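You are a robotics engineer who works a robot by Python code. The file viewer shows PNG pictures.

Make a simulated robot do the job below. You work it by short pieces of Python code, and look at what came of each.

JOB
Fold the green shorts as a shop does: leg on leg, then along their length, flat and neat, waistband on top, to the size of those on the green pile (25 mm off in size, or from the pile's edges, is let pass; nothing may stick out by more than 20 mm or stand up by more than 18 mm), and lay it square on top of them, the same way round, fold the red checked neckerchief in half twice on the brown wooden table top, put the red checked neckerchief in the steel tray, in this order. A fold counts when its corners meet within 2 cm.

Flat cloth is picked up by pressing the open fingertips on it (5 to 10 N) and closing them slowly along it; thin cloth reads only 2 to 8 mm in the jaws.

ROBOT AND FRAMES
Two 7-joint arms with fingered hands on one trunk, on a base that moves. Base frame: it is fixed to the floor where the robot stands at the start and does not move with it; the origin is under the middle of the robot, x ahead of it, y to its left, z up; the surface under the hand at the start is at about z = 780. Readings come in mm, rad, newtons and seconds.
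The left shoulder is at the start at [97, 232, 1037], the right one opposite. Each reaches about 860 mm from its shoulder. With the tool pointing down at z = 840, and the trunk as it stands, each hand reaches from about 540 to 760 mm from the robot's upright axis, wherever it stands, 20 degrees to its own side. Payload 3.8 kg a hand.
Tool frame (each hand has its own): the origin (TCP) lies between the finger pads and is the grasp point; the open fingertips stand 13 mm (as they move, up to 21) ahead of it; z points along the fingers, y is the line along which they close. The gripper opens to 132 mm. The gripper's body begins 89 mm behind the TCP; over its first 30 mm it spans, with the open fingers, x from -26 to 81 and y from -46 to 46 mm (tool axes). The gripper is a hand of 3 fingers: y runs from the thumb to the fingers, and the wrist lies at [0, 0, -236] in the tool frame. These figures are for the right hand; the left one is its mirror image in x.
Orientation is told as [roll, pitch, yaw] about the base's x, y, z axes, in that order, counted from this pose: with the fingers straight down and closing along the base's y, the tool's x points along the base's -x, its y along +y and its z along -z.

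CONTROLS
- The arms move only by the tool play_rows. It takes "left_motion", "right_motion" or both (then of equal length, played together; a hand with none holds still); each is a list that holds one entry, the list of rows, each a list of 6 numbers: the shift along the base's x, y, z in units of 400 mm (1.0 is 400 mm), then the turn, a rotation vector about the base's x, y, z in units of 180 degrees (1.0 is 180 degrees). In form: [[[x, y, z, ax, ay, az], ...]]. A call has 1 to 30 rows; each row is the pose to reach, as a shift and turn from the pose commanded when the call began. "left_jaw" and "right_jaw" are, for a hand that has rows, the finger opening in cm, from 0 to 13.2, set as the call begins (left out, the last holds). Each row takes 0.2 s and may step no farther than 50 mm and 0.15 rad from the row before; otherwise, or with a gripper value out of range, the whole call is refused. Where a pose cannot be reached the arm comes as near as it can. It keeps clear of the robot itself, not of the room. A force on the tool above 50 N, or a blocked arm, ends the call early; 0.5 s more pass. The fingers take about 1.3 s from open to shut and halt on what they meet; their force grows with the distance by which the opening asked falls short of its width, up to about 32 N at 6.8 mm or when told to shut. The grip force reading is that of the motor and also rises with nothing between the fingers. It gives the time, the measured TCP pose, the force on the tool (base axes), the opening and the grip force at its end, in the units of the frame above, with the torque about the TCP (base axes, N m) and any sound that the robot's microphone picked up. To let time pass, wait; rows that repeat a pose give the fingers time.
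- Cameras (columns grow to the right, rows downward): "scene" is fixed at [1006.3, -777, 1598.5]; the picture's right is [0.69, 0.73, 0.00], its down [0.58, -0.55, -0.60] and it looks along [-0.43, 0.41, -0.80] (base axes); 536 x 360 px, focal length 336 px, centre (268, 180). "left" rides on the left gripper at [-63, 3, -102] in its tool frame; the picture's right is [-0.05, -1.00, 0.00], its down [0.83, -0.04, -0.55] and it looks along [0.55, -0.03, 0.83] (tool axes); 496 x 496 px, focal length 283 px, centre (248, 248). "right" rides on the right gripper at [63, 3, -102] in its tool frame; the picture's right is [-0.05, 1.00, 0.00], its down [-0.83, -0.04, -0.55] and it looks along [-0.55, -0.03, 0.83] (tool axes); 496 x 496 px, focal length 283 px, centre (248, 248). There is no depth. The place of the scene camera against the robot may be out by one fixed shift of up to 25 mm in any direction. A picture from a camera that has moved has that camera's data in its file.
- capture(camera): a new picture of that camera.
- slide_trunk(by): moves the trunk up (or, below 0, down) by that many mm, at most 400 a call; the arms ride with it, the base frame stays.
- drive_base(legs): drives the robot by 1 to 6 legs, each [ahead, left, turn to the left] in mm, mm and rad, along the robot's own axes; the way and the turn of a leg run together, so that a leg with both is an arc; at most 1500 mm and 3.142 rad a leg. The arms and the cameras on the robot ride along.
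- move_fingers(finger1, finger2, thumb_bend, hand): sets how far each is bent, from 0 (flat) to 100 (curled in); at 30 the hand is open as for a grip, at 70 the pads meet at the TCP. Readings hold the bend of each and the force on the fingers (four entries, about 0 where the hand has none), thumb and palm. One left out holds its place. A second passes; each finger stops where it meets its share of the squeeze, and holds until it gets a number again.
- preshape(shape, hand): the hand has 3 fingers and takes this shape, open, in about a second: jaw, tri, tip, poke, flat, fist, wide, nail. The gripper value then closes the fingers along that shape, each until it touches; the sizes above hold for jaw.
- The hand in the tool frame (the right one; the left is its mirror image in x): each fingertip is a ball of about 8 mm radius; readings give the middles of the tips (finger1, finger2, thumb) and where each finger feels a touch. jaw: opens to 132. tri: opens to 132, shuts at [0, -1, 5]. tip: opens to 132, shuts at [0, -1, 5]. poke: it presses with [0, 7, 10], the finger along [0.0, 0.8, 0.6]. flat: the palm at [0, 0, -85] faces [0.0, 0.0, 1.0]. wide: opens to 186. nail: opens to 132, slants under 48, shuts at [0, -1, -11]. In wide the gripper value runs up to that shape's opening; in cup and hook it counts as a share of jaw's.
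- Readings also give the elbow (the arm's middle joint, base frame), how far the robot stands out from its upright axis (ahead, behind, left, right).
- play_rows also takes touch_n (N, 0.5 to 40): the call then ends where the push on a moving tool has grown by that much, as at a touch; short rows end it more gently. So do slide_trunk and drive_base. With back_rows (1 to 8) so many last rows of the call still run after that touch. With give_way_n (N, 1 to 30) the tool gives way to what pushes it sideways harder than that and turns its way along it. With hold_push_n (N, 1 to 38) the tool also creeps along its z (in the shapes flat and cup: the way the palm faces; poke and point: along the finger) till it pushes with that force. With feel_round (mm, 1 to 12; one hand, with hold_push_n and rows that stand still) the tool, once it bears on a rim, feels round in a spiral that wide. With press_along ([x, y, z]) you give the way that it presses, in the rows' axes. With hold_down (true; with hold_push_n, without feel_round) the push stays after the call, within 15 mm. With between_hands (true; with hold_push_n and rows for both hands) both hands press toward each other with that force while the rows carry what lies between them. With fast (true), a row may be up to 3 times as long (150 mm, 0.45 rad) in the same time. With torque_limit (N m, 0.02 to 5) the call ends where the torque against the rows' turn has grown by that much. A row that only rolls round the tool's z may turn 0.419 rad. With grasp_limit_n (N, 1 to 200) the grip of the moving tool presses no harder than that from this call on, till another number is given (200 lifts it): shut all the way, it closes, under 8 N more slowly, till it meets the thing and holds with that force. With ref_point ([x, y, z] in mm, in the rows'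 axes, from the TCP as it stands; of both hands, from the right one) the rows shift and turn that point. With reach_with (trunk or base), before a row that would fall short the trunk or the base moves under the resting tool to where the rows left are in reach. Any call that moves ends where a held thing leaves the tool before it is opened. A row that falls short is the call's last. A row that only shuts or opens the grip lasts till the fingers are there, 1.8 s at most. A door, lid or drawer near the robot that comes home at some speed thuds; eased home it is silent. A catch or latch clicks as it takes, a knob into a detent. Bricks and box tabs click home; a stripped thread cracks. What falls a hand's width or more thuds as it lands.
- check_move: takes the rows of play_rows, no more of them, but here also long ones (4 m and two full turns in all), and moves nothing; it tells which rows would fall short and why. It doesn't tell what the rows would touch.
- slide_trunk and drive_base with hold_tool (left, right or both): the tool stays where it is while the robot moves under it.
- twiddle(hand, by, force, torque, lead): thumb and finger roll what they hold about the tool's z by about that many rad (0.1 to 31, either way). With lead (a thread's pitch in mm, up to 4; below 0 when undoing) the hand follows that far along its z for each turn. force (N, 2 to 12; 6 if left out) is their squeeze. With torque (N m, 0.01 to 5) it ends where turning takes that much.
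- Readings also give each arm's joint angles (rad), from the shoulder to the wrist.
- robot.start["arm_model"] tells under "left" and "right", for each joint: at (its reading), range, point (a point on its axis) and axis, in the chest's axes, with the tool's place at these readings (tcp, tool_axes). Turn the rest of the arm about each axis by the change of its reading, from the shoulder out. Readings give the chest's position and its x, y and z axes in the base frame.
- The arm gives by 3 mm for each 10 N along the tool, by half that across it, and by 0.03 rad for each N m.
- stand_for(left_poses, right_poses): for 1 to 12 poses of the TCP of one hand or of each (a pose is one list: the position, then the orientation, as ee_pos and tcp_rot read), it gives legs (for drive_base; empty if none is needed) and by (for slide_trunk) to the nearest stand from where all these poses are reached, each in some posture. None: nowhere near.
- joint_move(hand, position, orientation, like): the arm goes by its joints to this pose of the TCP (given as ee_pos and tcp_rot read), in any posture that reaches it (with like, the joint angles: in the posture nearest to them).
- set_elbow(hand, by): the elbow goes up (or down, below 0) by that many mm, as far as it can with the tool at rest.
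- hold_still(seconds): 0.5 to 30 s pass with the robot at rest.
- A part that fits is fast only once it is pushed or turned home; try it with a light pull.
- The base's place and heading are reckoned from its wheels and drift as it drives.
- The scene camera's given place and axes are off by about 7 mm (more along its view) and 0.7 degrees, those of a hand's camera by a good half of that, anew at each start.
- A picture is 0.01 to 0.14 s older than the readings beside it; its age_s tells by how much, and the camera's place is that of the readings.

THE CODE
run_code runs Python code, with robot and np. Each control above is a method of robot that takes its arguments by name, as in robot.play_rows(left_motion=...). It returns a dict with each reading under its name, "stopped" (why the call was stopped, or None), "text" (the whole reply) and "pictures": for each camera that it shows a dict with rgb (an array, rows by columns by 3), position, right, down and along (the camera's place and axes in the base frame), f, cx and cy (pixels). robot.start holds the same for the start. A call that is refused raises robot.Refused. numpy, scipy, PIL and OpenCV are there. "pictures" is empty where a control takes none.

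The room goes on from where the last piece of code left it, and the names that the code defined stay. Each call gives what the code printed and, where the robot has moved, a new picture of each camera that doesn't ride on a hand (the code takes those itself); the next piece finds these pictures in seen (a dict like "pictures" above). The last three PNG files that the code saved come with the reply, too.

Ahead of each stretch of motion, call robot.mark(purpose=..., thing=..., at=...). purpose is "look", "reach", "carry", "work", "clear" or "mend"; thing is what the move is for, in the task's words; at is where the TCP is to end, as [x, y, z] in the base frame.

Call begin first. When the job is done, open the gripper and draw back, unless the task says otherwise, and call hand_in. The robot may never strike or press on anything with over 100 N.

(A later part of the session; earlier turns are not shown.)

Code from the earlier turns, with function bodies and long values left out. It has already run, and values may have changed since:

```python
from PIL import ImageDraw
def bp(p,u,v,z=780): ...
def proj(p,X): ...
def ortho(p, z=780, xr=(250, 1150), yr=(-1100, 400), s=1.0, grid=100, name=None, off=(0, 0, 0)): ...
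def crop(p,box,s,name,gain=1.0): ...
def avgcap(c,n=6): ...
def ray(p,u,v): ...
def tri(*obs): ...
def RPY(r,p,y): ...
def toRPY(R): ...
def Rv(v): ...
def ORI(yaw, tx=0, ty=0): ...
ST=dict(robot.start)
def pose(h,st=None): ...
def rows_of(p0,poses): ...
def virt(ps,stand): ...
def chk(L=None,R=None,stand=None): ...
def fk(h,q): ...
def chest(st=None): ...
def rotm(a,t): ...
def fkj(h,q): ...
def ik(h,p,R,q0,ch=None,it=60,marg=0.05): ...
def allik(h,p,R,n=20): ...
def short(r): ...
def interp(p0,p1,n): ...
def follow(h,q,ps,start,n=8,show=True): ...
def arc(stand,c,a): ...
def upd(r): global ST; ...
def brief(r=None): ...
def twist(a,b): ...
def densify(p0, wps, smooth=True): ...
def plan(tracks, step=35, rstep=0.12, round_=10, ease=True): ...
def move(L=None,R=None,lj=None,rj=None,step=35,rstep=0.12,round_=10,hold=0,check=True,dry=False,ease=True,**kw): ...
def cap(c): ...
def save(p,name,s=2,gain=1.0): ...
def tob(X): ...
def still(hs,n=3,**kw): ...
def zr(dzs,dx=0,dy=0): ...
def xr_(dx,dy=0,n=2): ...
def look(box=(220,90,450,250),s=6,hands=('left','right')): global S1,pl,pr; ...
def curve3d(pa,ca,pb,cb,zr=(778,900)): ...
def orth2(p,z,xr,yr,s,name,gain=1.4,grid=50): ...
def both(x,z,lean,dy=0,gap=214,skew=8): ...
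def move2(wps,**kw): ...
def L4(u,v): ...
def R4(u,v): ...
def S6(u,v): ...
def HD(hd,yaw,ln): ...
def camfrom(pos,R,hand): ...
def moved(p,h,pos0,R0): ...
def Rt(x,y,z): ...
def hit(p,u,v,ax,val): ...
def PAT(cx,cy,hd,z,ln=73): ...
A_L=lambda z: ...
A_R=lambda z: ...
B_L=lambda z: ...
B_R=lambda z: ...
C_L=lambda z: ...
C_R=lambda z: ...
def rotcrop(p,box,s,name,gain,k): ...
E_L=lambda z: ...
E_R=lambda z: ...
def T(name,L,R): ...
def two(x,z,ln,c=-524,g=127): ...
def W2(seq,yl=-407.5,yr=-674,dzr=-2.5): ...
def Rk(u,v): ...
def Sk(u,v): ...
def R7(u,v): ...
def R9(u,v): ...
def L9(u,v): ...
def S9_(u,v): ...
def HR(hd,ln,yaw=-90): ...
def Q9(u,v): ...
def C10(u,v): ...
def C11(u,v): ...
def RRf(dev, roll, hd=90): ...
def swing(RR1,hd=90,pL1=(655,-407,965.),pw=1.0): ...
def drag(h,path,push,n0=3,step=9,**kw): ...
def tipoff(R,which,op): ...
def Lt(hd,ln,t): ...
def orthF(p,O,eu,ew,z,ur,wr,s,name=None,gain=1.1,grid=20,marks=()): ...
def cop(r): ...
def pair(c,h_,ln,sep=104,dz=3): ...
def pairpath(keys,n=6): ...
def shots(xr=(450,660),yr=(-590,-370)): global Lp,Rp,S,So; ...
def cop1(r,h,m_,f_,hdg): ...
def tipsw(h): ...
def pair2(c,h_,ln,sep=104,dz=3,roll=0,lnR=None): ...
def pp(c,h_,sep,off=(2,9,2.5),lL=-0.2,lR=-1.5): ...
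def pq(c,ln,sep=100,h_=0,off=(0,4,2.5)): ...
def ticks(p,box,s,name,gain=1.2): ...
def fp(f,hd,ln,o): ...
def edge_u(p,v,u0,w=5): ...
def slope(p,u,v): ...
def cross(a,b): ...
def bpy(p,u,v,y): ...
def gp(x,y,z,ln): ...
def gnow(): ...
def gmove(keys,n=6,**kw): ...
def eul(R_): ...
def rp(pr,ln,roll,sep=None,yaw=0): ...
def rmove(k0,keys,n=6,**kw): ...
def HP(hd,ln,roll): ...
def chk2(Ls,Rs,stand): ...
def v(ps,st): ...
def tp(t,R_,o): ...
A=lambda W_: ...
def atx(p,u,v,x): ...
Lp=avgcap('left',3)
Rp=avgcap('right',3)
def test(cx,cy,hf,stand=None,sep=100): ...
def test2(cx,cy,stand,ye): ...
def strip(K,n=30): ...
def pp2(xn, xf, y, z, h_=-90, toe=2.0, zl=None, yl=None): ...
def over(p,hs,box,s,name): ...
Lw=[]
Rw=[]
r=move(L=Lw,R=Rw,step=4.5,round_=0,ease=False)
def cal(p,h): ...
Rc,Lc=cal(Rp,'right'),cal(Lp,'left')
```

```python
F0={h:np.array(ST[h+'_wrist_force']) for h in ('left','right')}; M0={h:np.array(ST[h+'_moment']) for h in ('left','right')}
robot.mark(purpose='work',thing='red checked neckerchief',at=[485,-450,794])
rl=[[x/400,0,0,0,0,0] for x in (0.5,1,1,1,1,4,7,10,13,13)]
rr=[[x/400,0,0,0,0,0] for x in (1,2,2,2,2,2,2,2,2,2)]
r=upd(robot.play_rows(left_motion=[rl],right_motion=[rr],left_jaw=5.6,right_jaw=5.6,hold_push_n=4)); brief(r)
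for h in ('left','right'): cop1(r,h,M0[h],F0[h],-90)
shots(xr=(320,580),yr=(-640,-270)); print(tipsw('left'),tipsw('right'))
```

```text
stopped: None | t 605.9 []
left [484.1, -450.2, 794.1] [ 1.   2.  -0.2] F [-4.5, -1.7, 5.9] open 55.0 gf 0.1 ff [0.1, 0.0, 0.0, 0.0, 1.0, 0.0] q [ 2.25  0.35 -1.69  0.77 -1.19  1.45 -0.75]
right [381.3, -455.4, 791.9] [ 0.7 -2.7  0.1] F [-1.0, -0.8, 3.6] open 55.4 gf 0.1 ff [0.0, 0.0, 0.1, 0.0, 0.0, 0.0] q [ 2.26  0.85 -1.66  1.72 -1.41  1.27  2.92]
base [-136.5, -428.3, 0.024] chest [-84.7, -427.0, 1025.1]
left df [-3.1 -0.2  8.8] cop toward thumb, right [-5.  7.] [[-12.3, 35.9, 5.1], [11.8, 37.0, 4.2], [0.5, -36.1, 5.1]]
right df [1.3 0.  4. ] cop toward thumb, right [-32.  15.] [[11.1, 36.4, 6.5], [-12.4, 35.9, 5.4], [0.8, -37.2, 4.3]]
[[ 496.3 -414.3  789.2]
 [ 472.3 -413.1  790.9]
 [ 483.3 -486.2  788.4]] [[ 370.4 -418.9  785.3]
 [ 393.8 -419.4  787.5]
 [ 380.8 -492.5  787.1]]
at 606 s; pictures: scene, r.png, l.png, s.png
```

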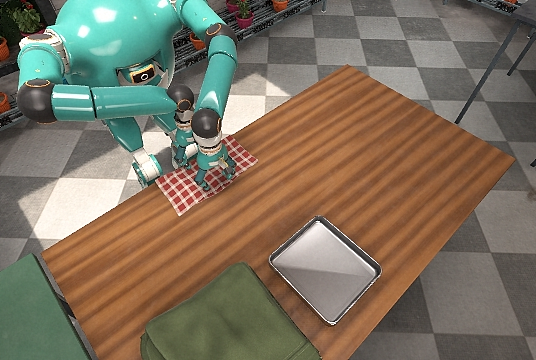

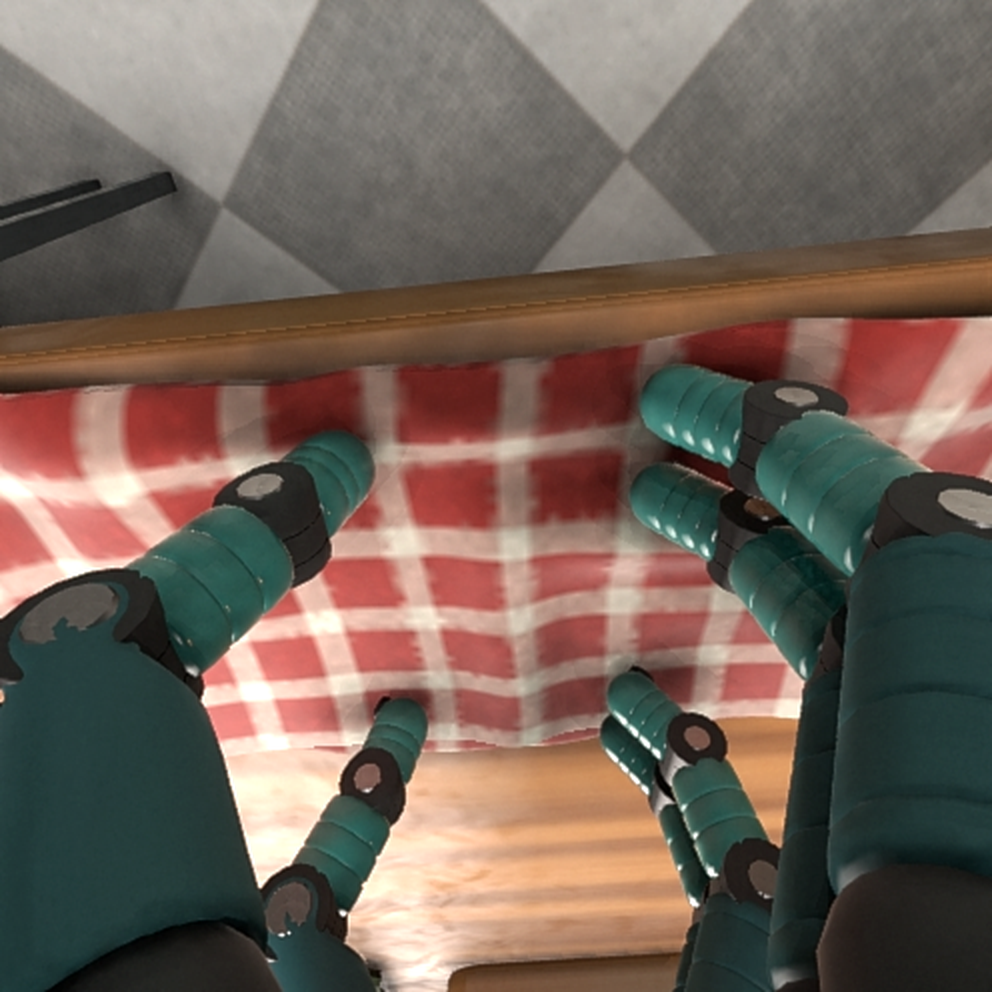

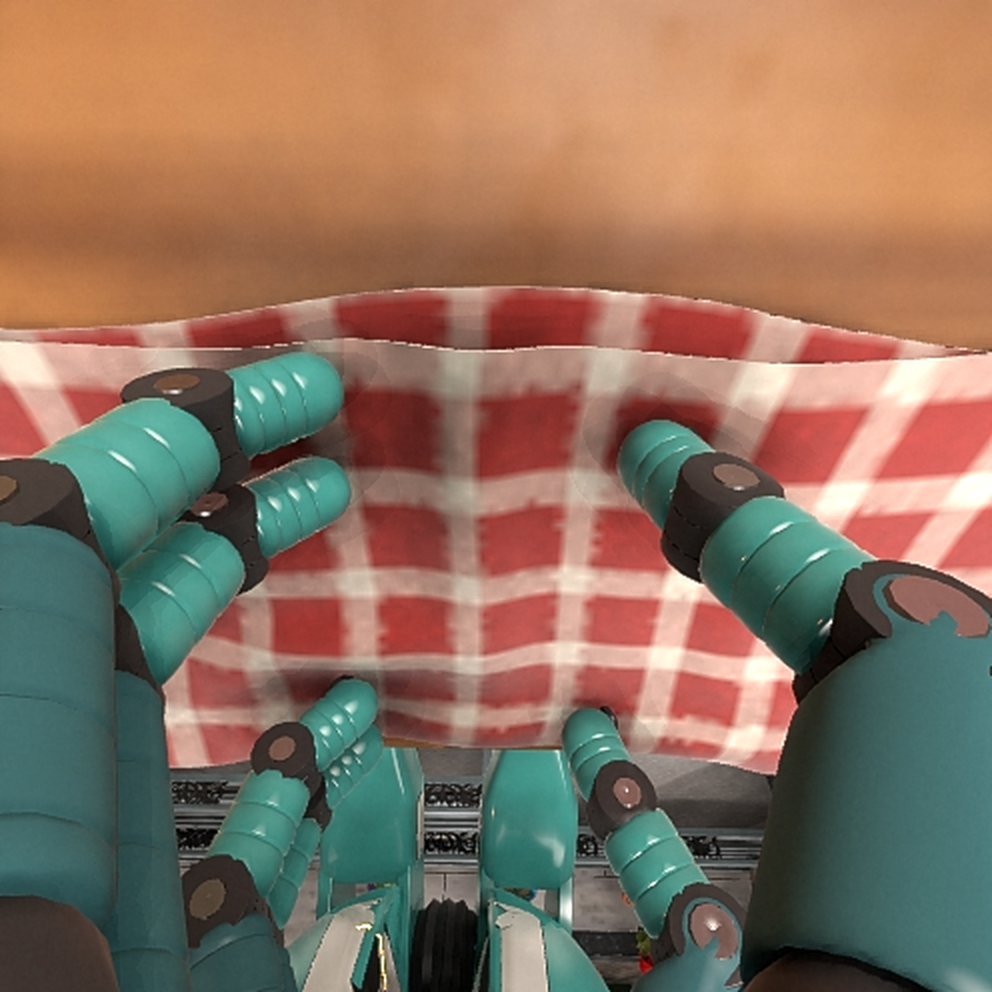

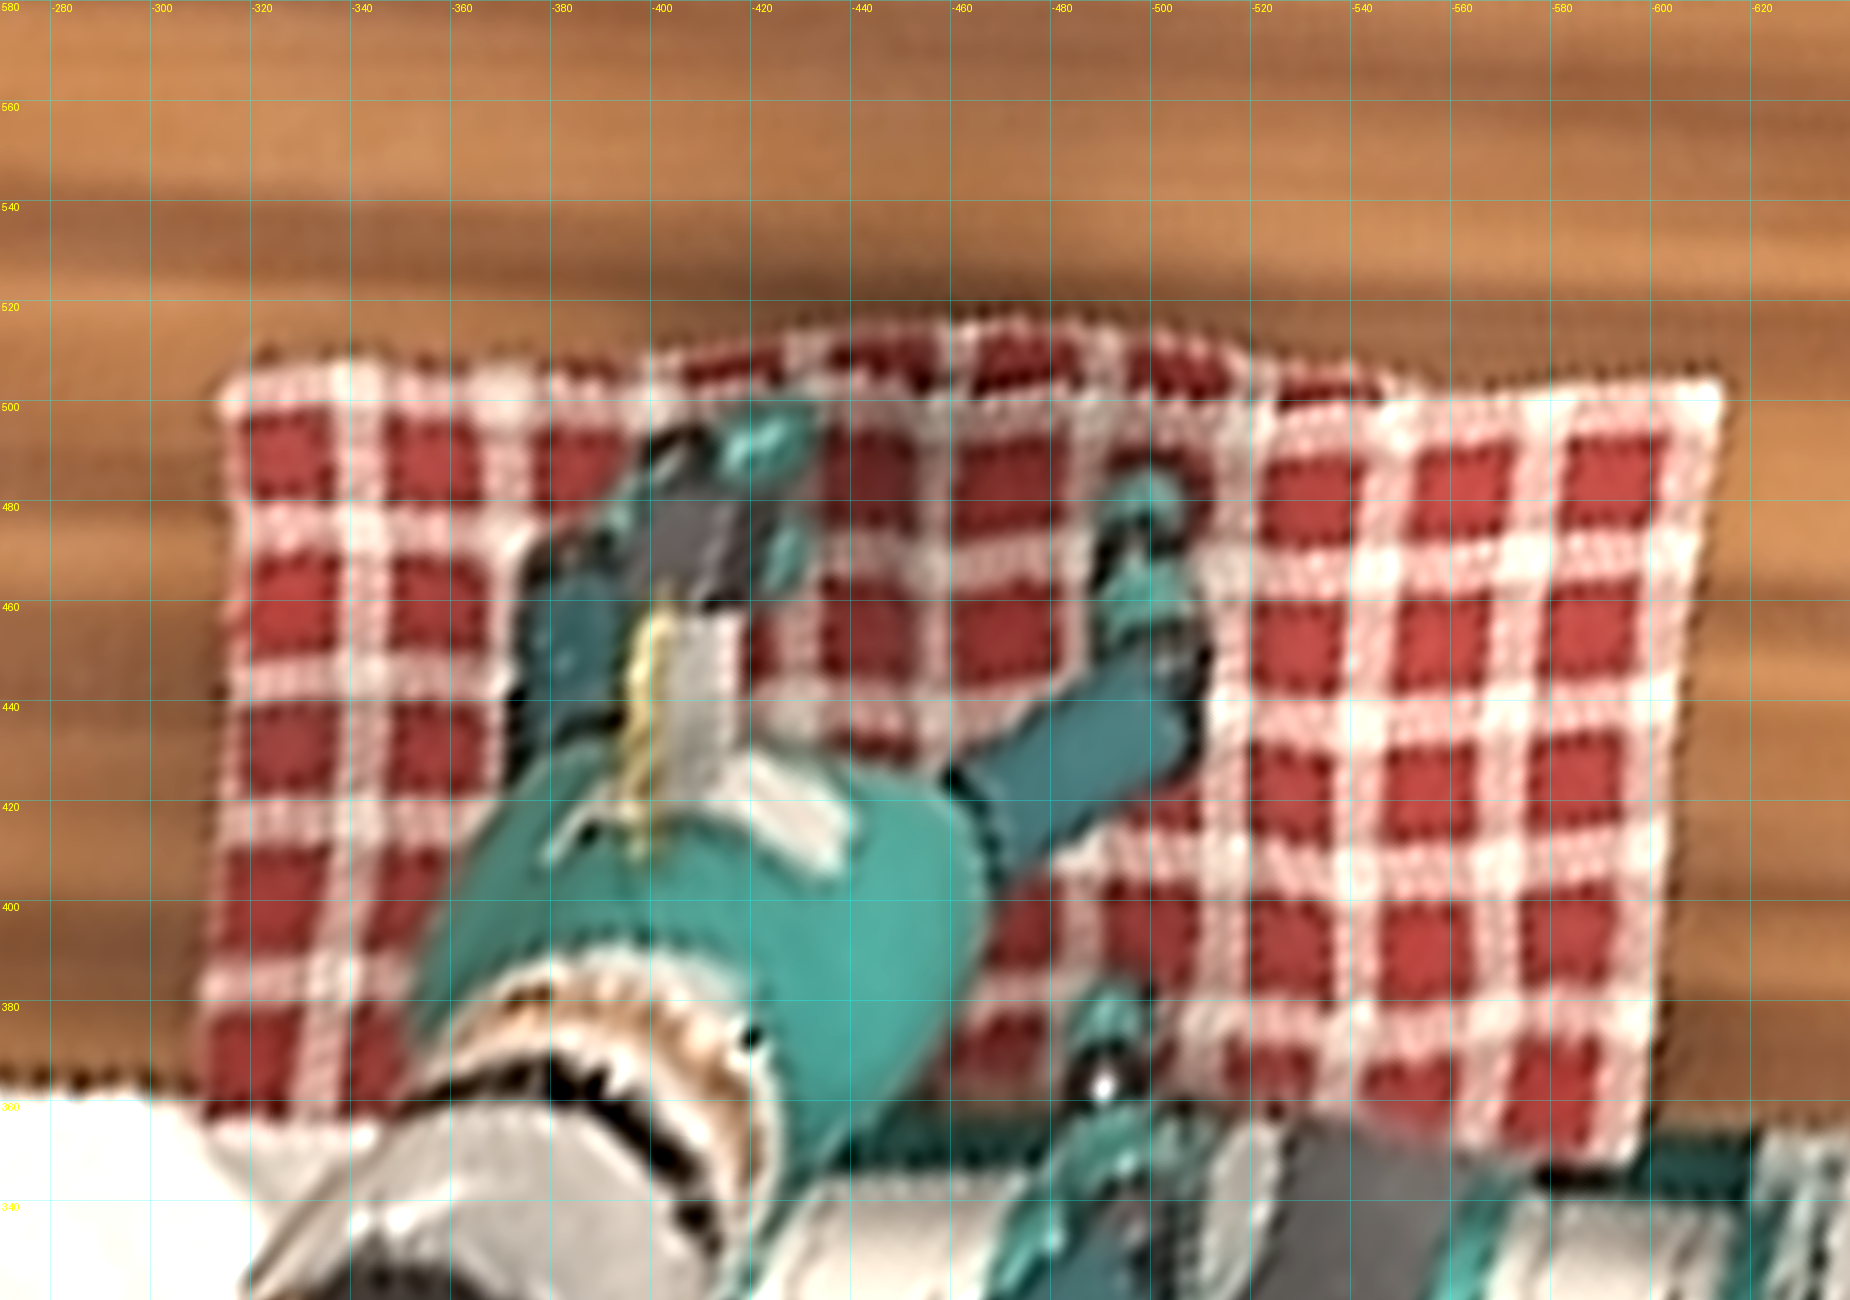

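```python
robot.mark(purpose='work',thing='red checked neckerchief',at=[432,-455,791])
rr=[[0,0,0,0.6*s/180,1.4*s/180,0] for s in (0.5,1,1,1,1)]
rl=[[0,0,0,0,0,0]]*5
r=upd(robot.play_rows(left_motion=[rl],right_motion=[rr],left_jaw=5.6,right_jaw=5.6,hold_push_n=8.5)); brief(r)
for h in ('left','right'): cop1(r,h,M0[h],F0[h],-90)
print(tipsw('left'),tipsw('right'))
Lp=avgcap('left',3);Rp=avgcap('right',3)
ticks(Rp,(130,150,380,390),4,'a.png',1.3); ticks(Lp,(120,110,370,380),4,'b.png',1.2)
```

```text
stopped: None | t 607.5 []
left [484.4, -450.3, 793.9] [ 1.   1.8 -0.1] F [-5.0, -1.7, 10.2] open 55.7 gf 0.1 ff [0.0, 0.1, 0.1, 0.0, 0.1, 0.0] q [ 2.25  0.35 -1.69  0.78 -1.2   1.45 -0.74]
right [381.4, -455.1, 791.5] [ 0.8 -1.4  0.2] F [-0.3, -0.8, 8.8] open 55.9 gf 0.1 ff [0.0, 0.0, 0.1, 0.0, 0.0, 0.0] q [ 2.25  0.84 -1.65  1.7  -1.39  1.28  2.9 ]
base [-136.5, -428.3, 0.024] chest [-85.1, -426.9, 1025.2]
left df [-3.6 -0.2 13.1] cop toward thumb, right [-8. -2.] [[-12.3, 35.9, 5.1], [11.8, 37.0, 4.2], [0.2, -36.7, 3.7]]
right df [2.  0.  9.2] cop toward thumb, right [25.  1.] [[11.8, 36.0, 4.7], [-12.4, 35.9, 5.4], [0.8, -37.2, 4.3]]
[[ 496.6 -414.3  789.1]
 [ 472.5 -413.2  790.7]
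 [ 484.  -486.9  789.5]] [[ 369.6 -419.1  787. ]
 [ 393.8 -419.1  786.9]
 [ 380.9 -492.2  786.7]]
at 607 s; pictures: scene, a.png, b.png
```

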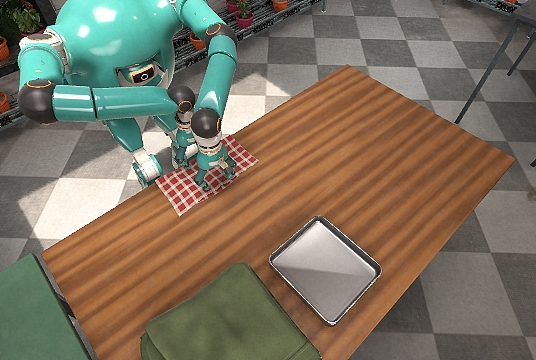

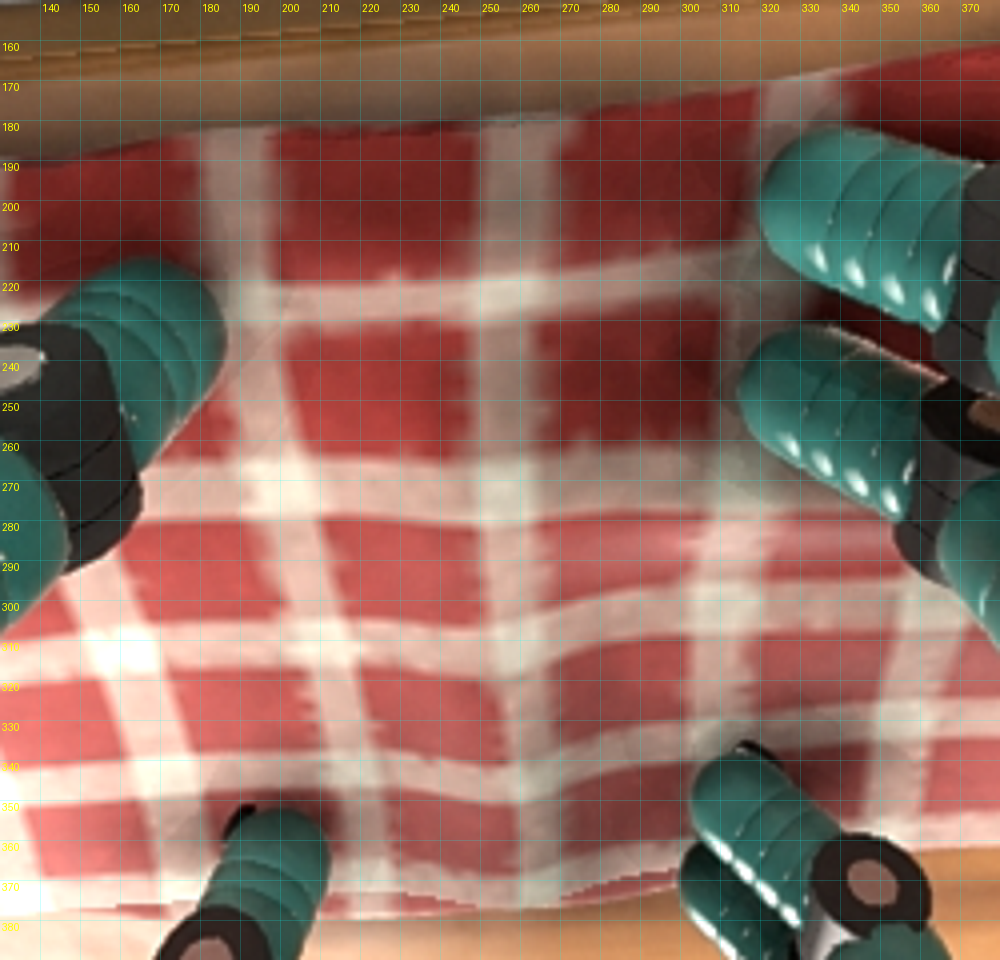

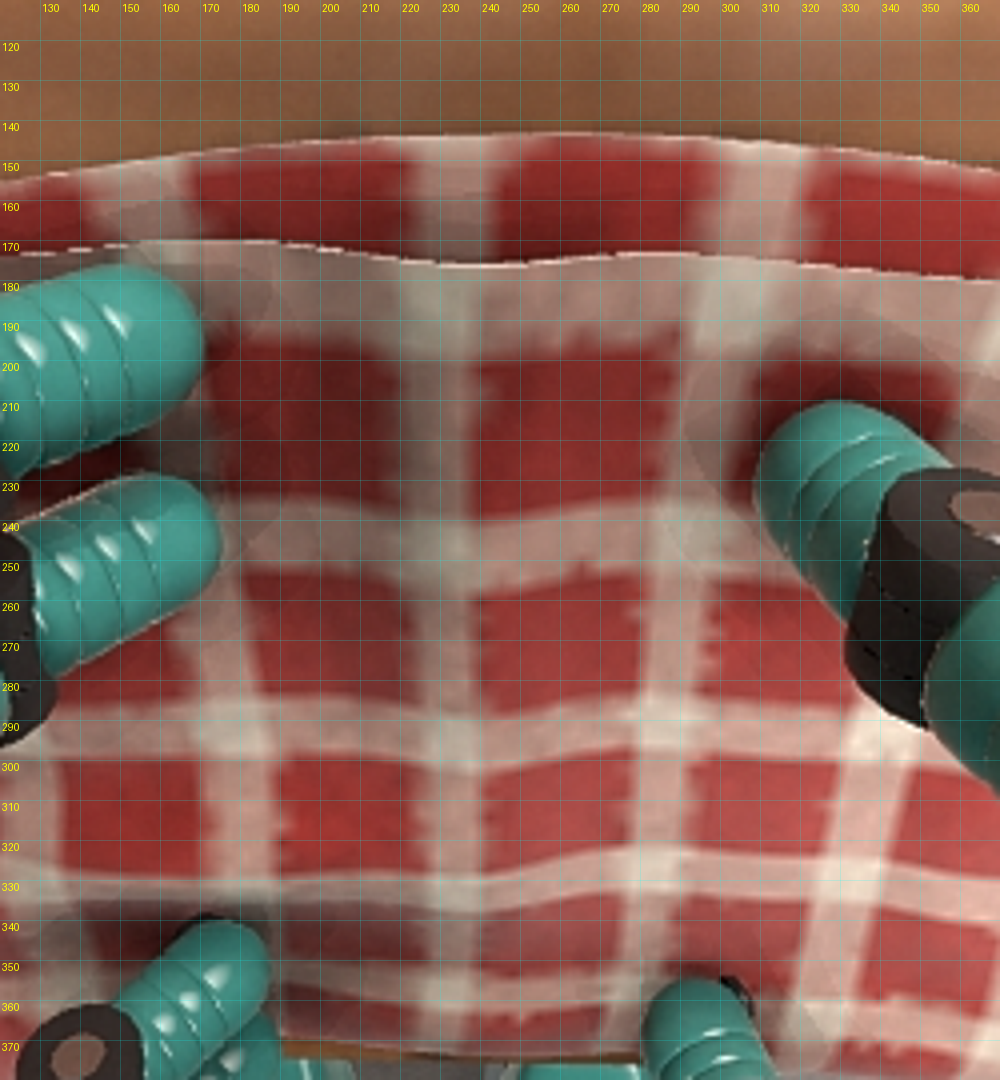

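```python
robot.mark(purpose='reach',thing='red checked neckerchief',at=[382,-459,792])
rr=[[0,y/400,z/400,a/180,0,0] for y,z,a in [(0,4,0),(0,6,-0.1),(-4.2,6,-0.25),(-4.2,4,-0.25),(-4.2,2,-0.25)]]
r=upd(robot.play_rows(right_motion=[rr],right_jaw=5.6)); brief(r)
r=still(['right'],4,right_jaw=5.6,hold_push_n=8.5)
for h in ('left','right'): cop1(r,h,M0[h],F0[h],-90)
Lp=avgcap('left',3);Rp=avgcap('right',3)
ticks(Rp,(130,150,380,390),4,'a.png',1.3)
```

```text
stopped: None | t 608.6 []
left [484.7, -450.6, 794.0] [ 1.   1.7 -0.1] F [-3.6, -1.6, 9.0] open 55.9 gf 0.1 ff [0.0, 0.0, 0.0, 0.0, 0.0, 0.0] q [ 2.25  0.35 -1.69  0.77 -1.2   1.45 -0.74]
right [379.9, -459.5, 791.7] [ 1.  -1.1  0.1] F [-3.2, -1.6, 4.8] open 55.7 gf 0.1 ff [0.0, 0.0, 0.1, 0.0, 0.0, 0.0] q [ 2.24  0.86 -1.65  1.71 -1.39  1.28  2.89]
base [-136.5, -428.3, 0.024] chest [-85.0, -427.0, 1025.2]
stopped: None | t 609.7 []
left [484.6, -450.4, 793.9] [ 1.1  1.7 -0.1] F [-3.2, -1.8, 9.5] open 56.3 gf 0.0 ff [0.0, 0.1, 0.0, 0.1, 0.1, 0.0] q [ 2.25  0.35 -1.69  0.77 -1.2   1.45 -0.74]
right [379.9, -459.2, 791.0] [ 1.  -1.3  0.2] F [-2.7, -1.3, 8.4] open 56.1 gf 0.1 ff [0.1, 0.0, 0.0, 0.1, 0.0, 0.0] q [ 2.24  0.86 -1.65  1.71 -1.39  1.28  2.89]
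base [-136.5, -428.3, 0.024] chest [-85.1, -426.9, 1025.2]
left df [-1.8 -0.3 12.4] cop toward thumb, right [-21.  -6.] [[-12.3, 35.9, 5.1], [11.8, 37.0, 4.2], [0.2, -36.7, 3.7]]
right df [-0.4 -0.5  8.8] cop toward thumb, right [24.  6.] [[11.3, 36.8, 5.5], [-12.4, 35.9, 5.4], [0.8, -37.2, 4.3]]
at 610 s; pictures: scene, a.png
```

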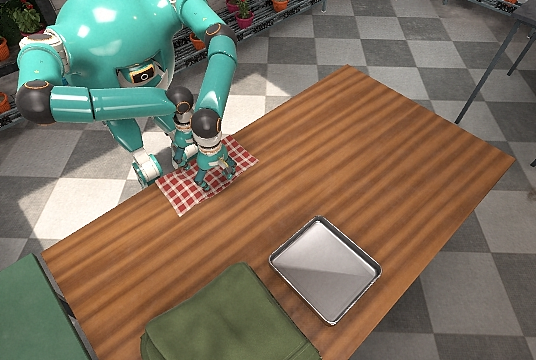

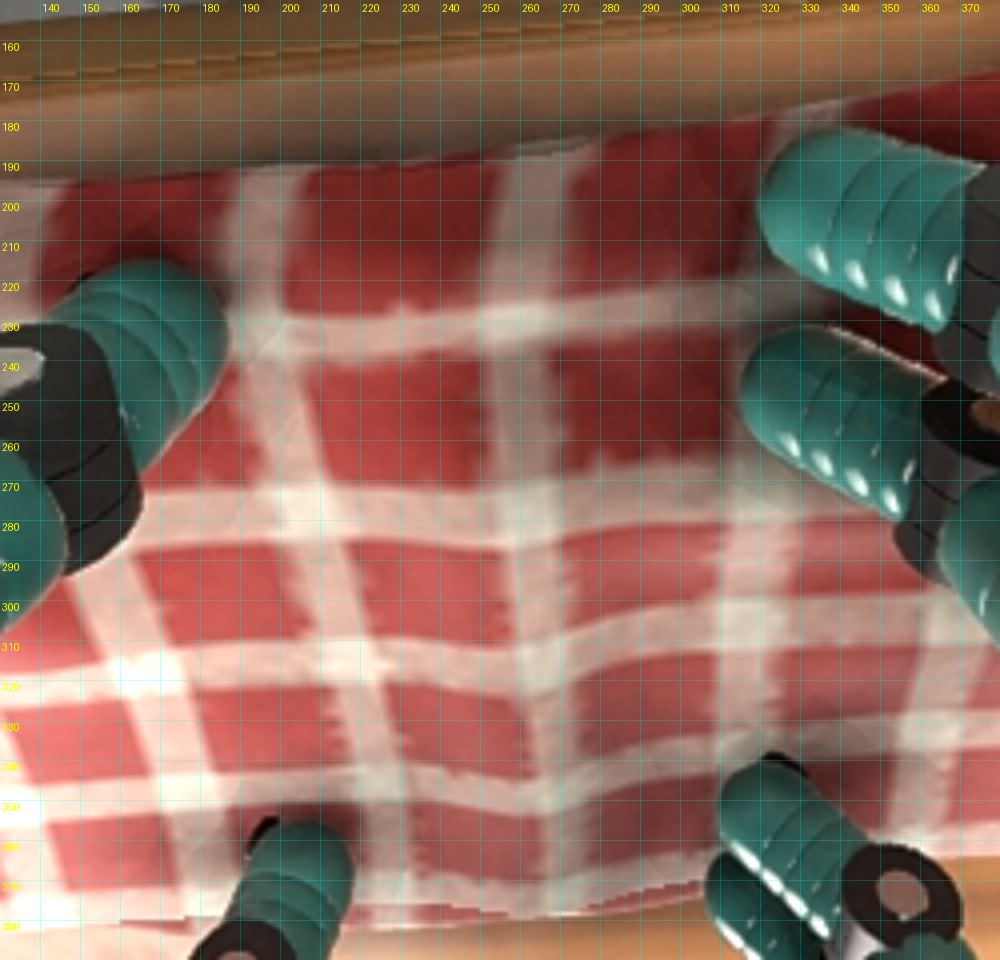

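```python
robot.mark(purpose='work',thing='red checked neckerchief',at=[432,-457,791])
rr=[[0,0,0,-0.3/180,0,0]]*6
rl=[[0,0,0,0.35/180,0,0]]*6
r=upd(robot.play_rows(left_motion=[rl],right_motion=[rr],left_jaw=3.2,right_jaw=3.2,hold_push_n=8.5,grasp_limit_n=7)); brief(r)
for h in ('left','right'): cop1(r,h,M0[h],F0[h],-90)
shots(xr=(320,580),yr=(-640,-270))
```

```text
stopped: None | t 611.4 []
left [485.7, -449.5, 792.7] [1.3 1.9 0.1] F [-1.6, 0.2, 9.5] open 27.5 gf 0.6 ff [0.0, 0.0, 0.0, 0.1, 0.5, 0.1] q [ 2.25  0.34 -1.69  0.75 -1.2   1.46 -0.75]
right [380.4, -458.7, 789.7] [ 1.  -1.4  0.2] F [-2.6, -0.8, 9.1] open 28.6 gf 2.7 ff [0.0, 0.0, 0.1, 0.0, 0.0, 0.1] q [ 2.24  0.85 -1.65  1.72 -1.4   1.28  2.9 ]
base [-136.5, -428.3, 0.024] chest [-85.0, -426.8, 1025.2]
left df [-0.2  1.7 12.4] cop toward thumb, right [-8. -0.] [[-11.7, 19.3, 3.6], [11.6, 19.3, 3.6], [0.0, -19.4, 2.1]]
right df [-0.3  0.   9.5] cop toward thumb, right [-3.  9.] [[11.4, 19.7, 3.7], [-12.7, 20.4, 3.8], [0.2, -19.5, 1.9]]
at 611 s; pictures: scene, r.png, l.png, s.png
```

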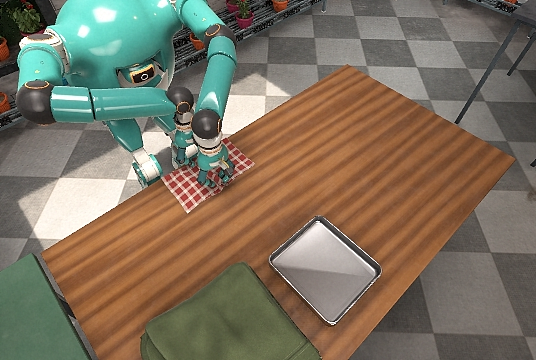

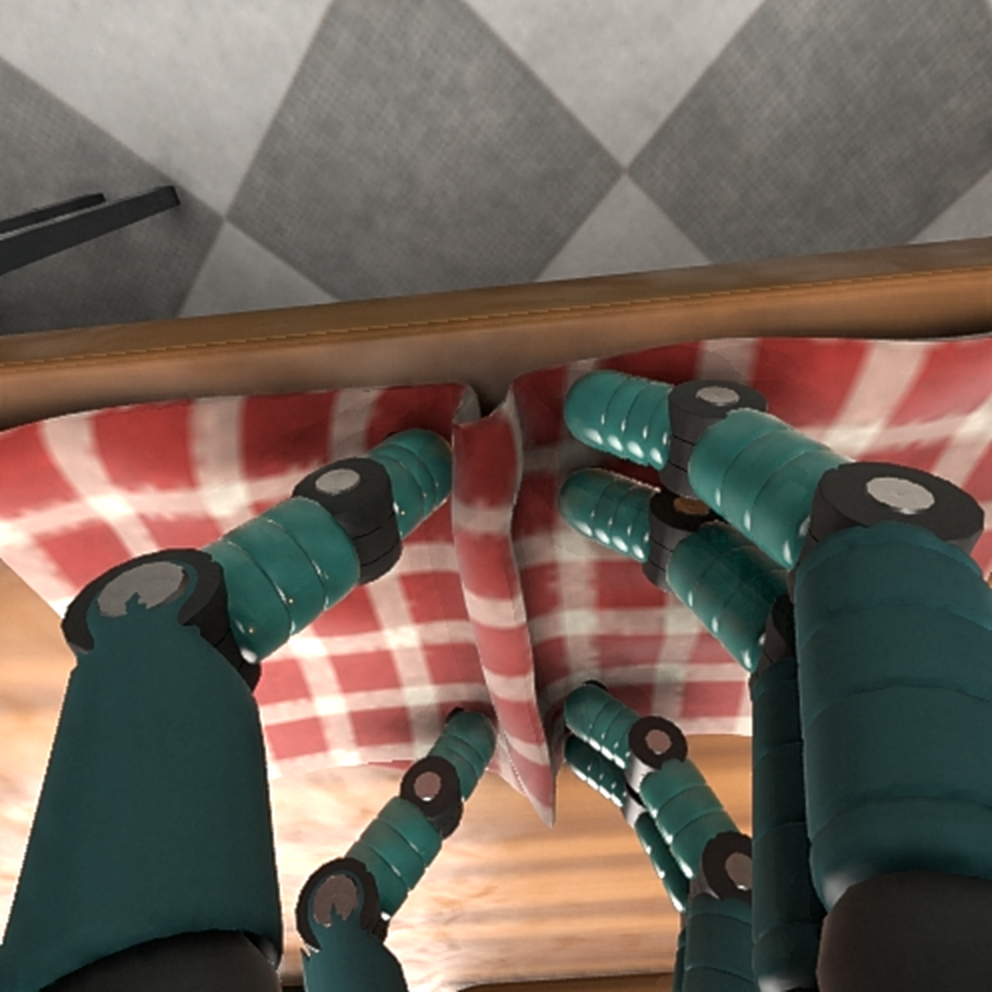

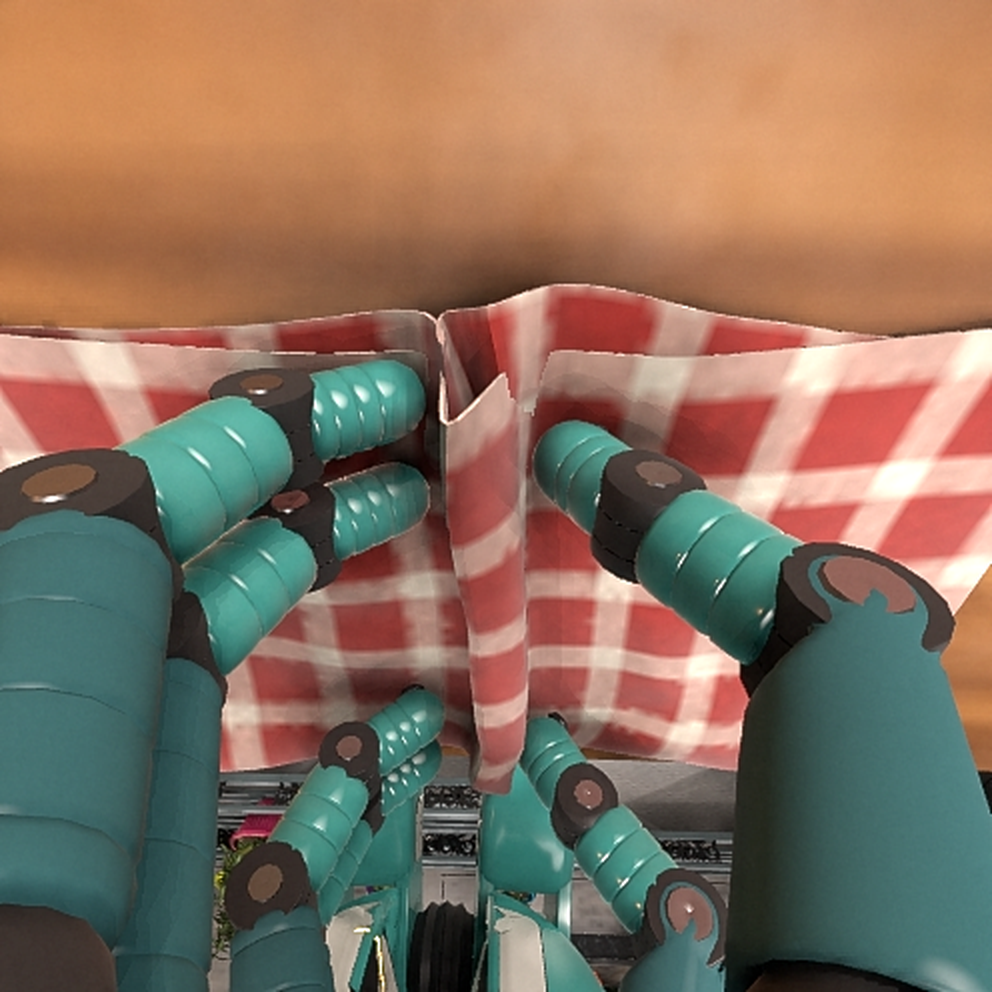

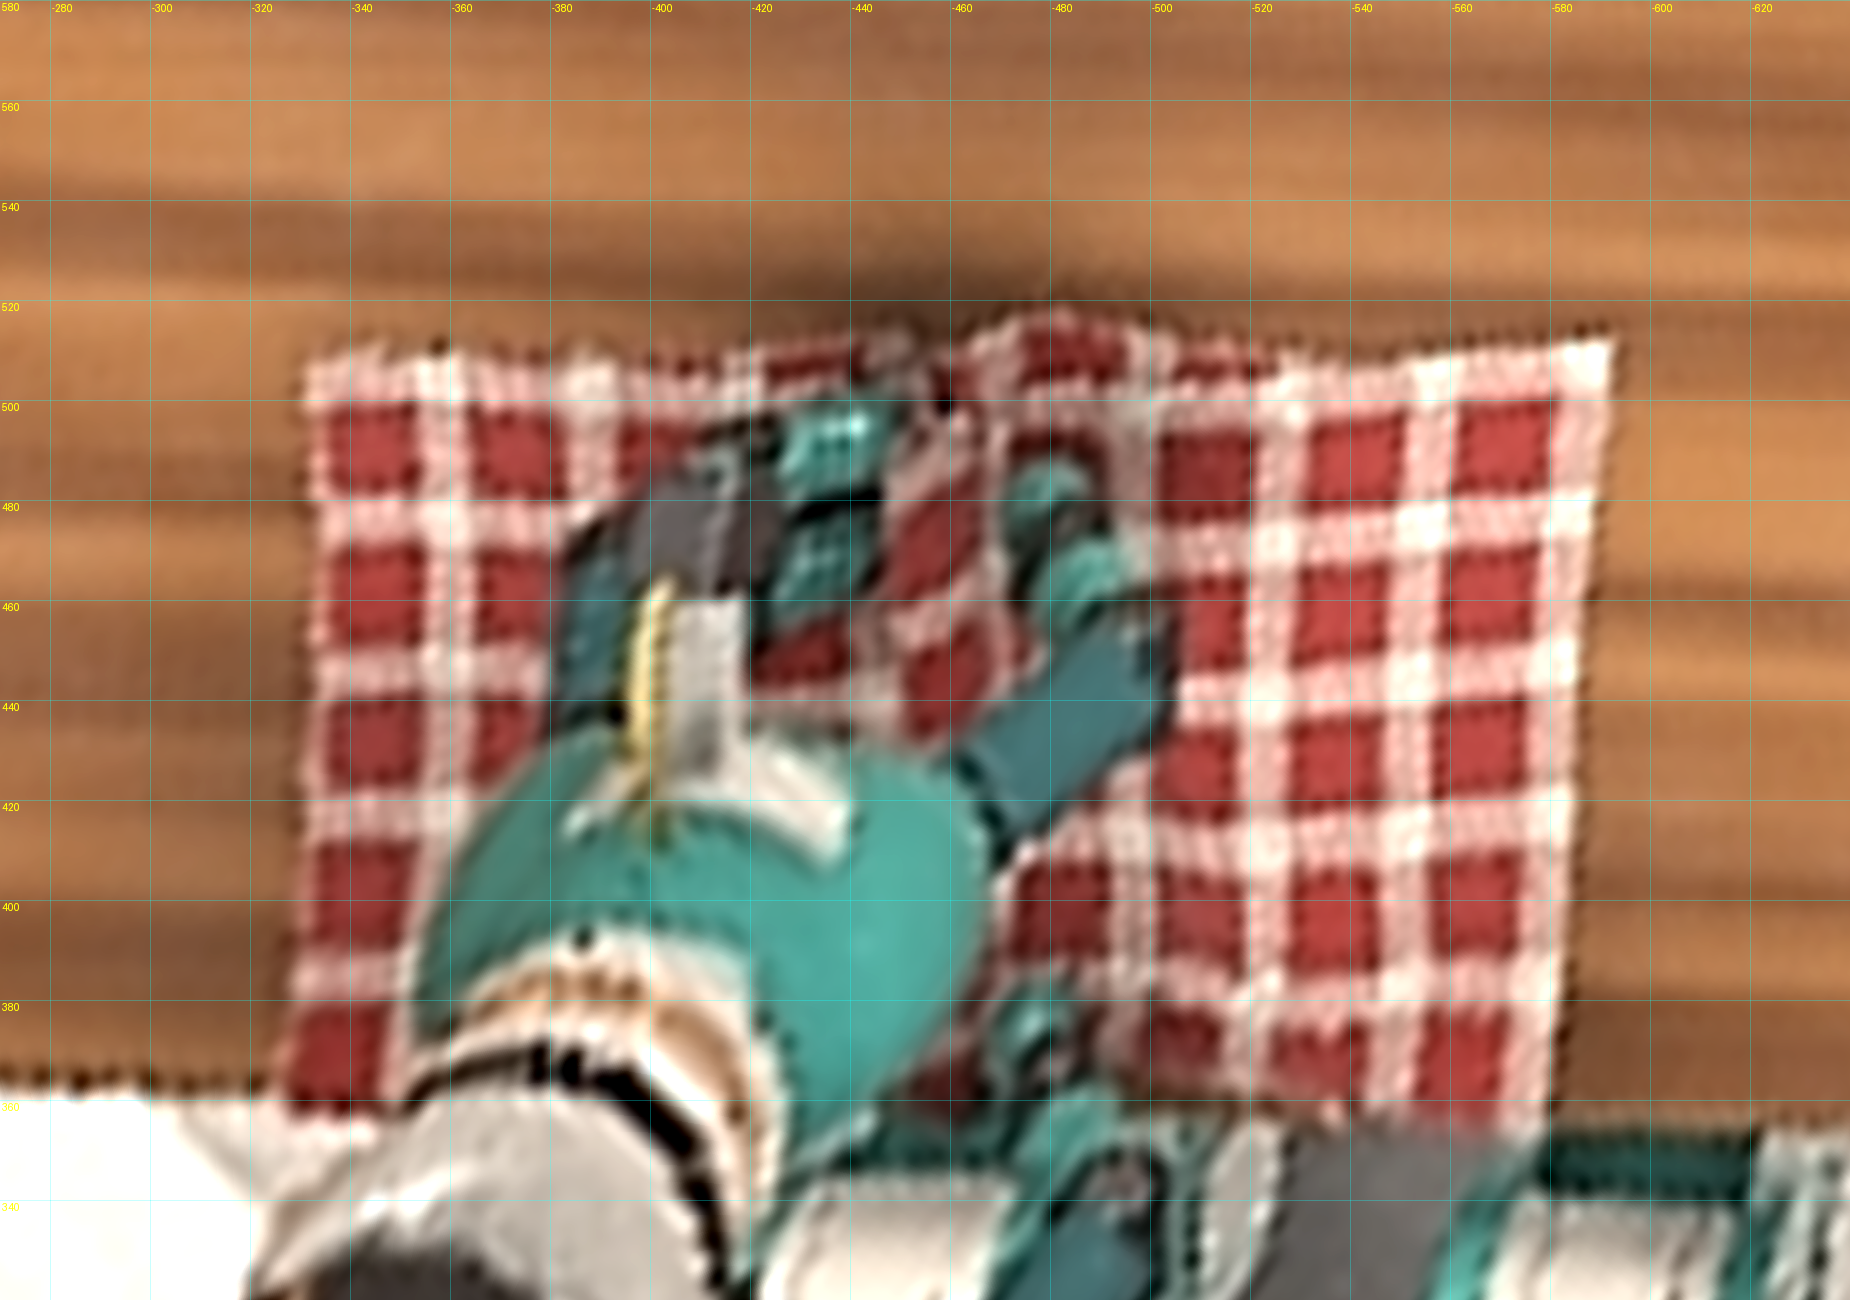

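```python
Lp=avgcap('left',5);Rp=avgcap('right',5)
ticks(Lp,(180,125,320,265),7,'a.png',1.3); ticks(Rp,(180,165,320,305),7,'b.png',1.4)
```

```text
at 611 s; pictures: a.png, b.png
```

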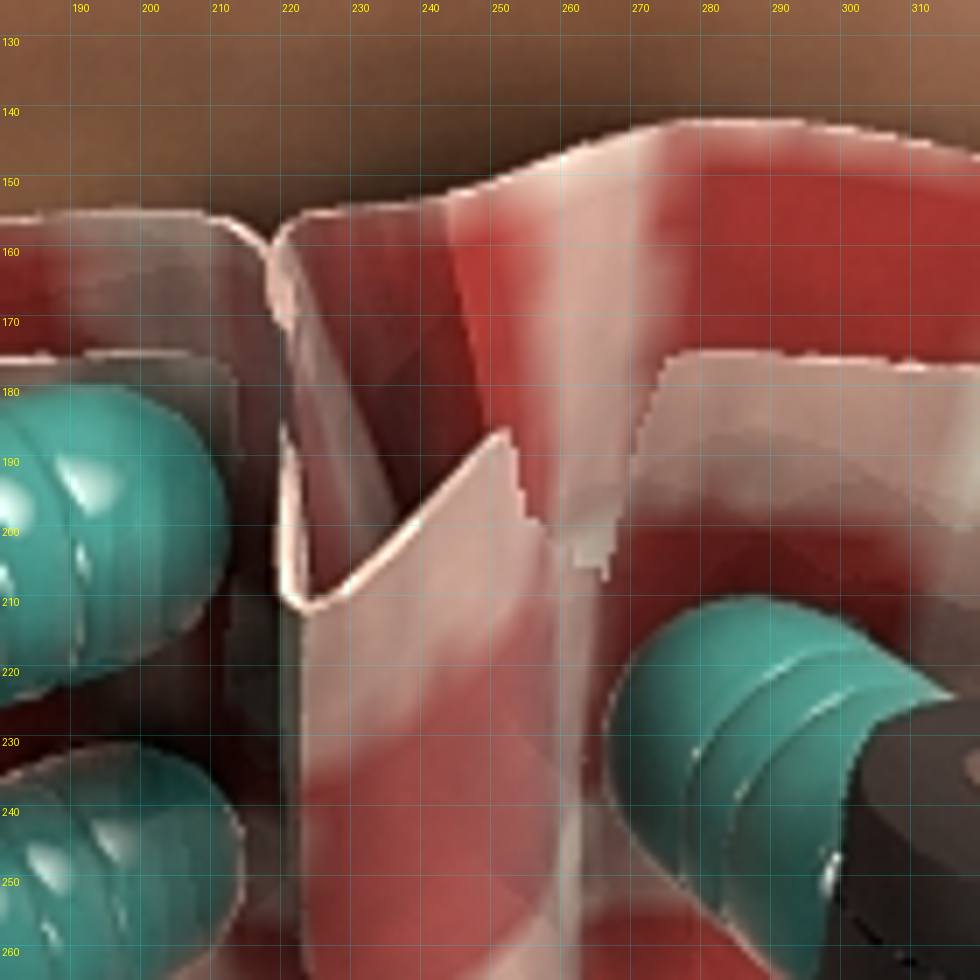

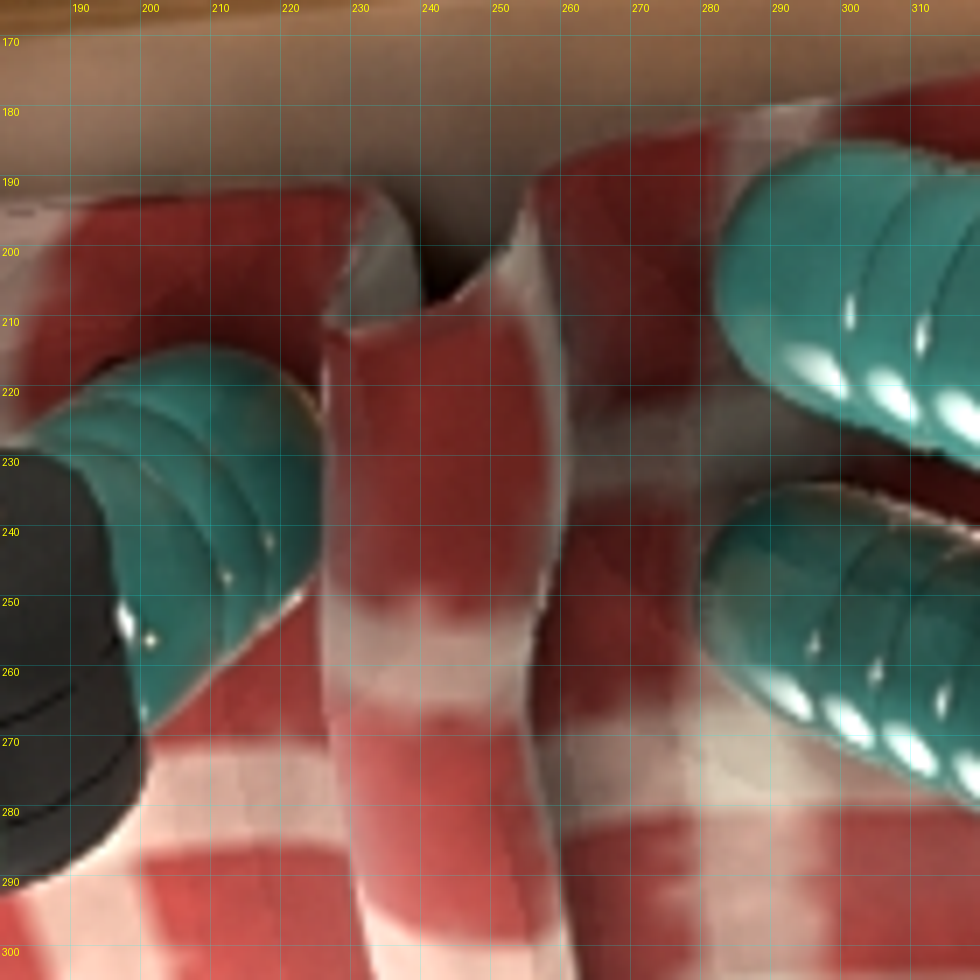

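```python
r=still(['left','right'],8,left_jaw=0,right_jaw=0,hold_push_n=8.5,grasp_limit_n=7)
for h in ('left','right'): cop1(r,h,M0[h],F0[h],-90)
shots(xr=(320,580),yr=(-640,-270))
ticks(Lp,(180,125,320,265),7,'a.png',1.3); ticks(Rp,(180,165,320,305),7,'b.png',1.4)
```

```text
stopped: None | t 613.5 []
left [484.8, -449.6, 792.1] [1.3 2.  0.1] F [-3.1, -0.8, 7.2] open 13.6 gf 7.3 ff [0.0, 0.1, 0.0, 0.1, 0.3, 0.0] q [ 2.25  0.35 -1.69  0.76 -1.2   1.45 -0.75]
right [381.5, -457.7, 789.3] [ 1.1 -1.3  0.1] F [-0.8, 0.4, 9.3] open 15.6 gf 6.7 ff [0.0, 0.0, 0.0, 0.0, 0.0, 0.1] q [ 2.24  0.85 -1.65  1.71 -1.39  1.28  2.9 ]
base [-136.5, -428.3, 0.024] chest [-84.8, -426.7, 1025.1]
left df [-1.7  0.7 10.1] cop toward thumb, right [-9. -4.] [[-11.4, 11.3, 2.8], [12.2, 11.2, 3.5], [-0.1, -10.9, 2.4]]
right df [1.5 1.2 9.7] cop toward thumb, right [-6.  6.] [[12.5, 13.2, 3.0], [-11.7, 12.0, 4.3], [-0.2, -11.9, 1.9]]
at 614 s; pictures: scene, s.png, a.png, b.png
```

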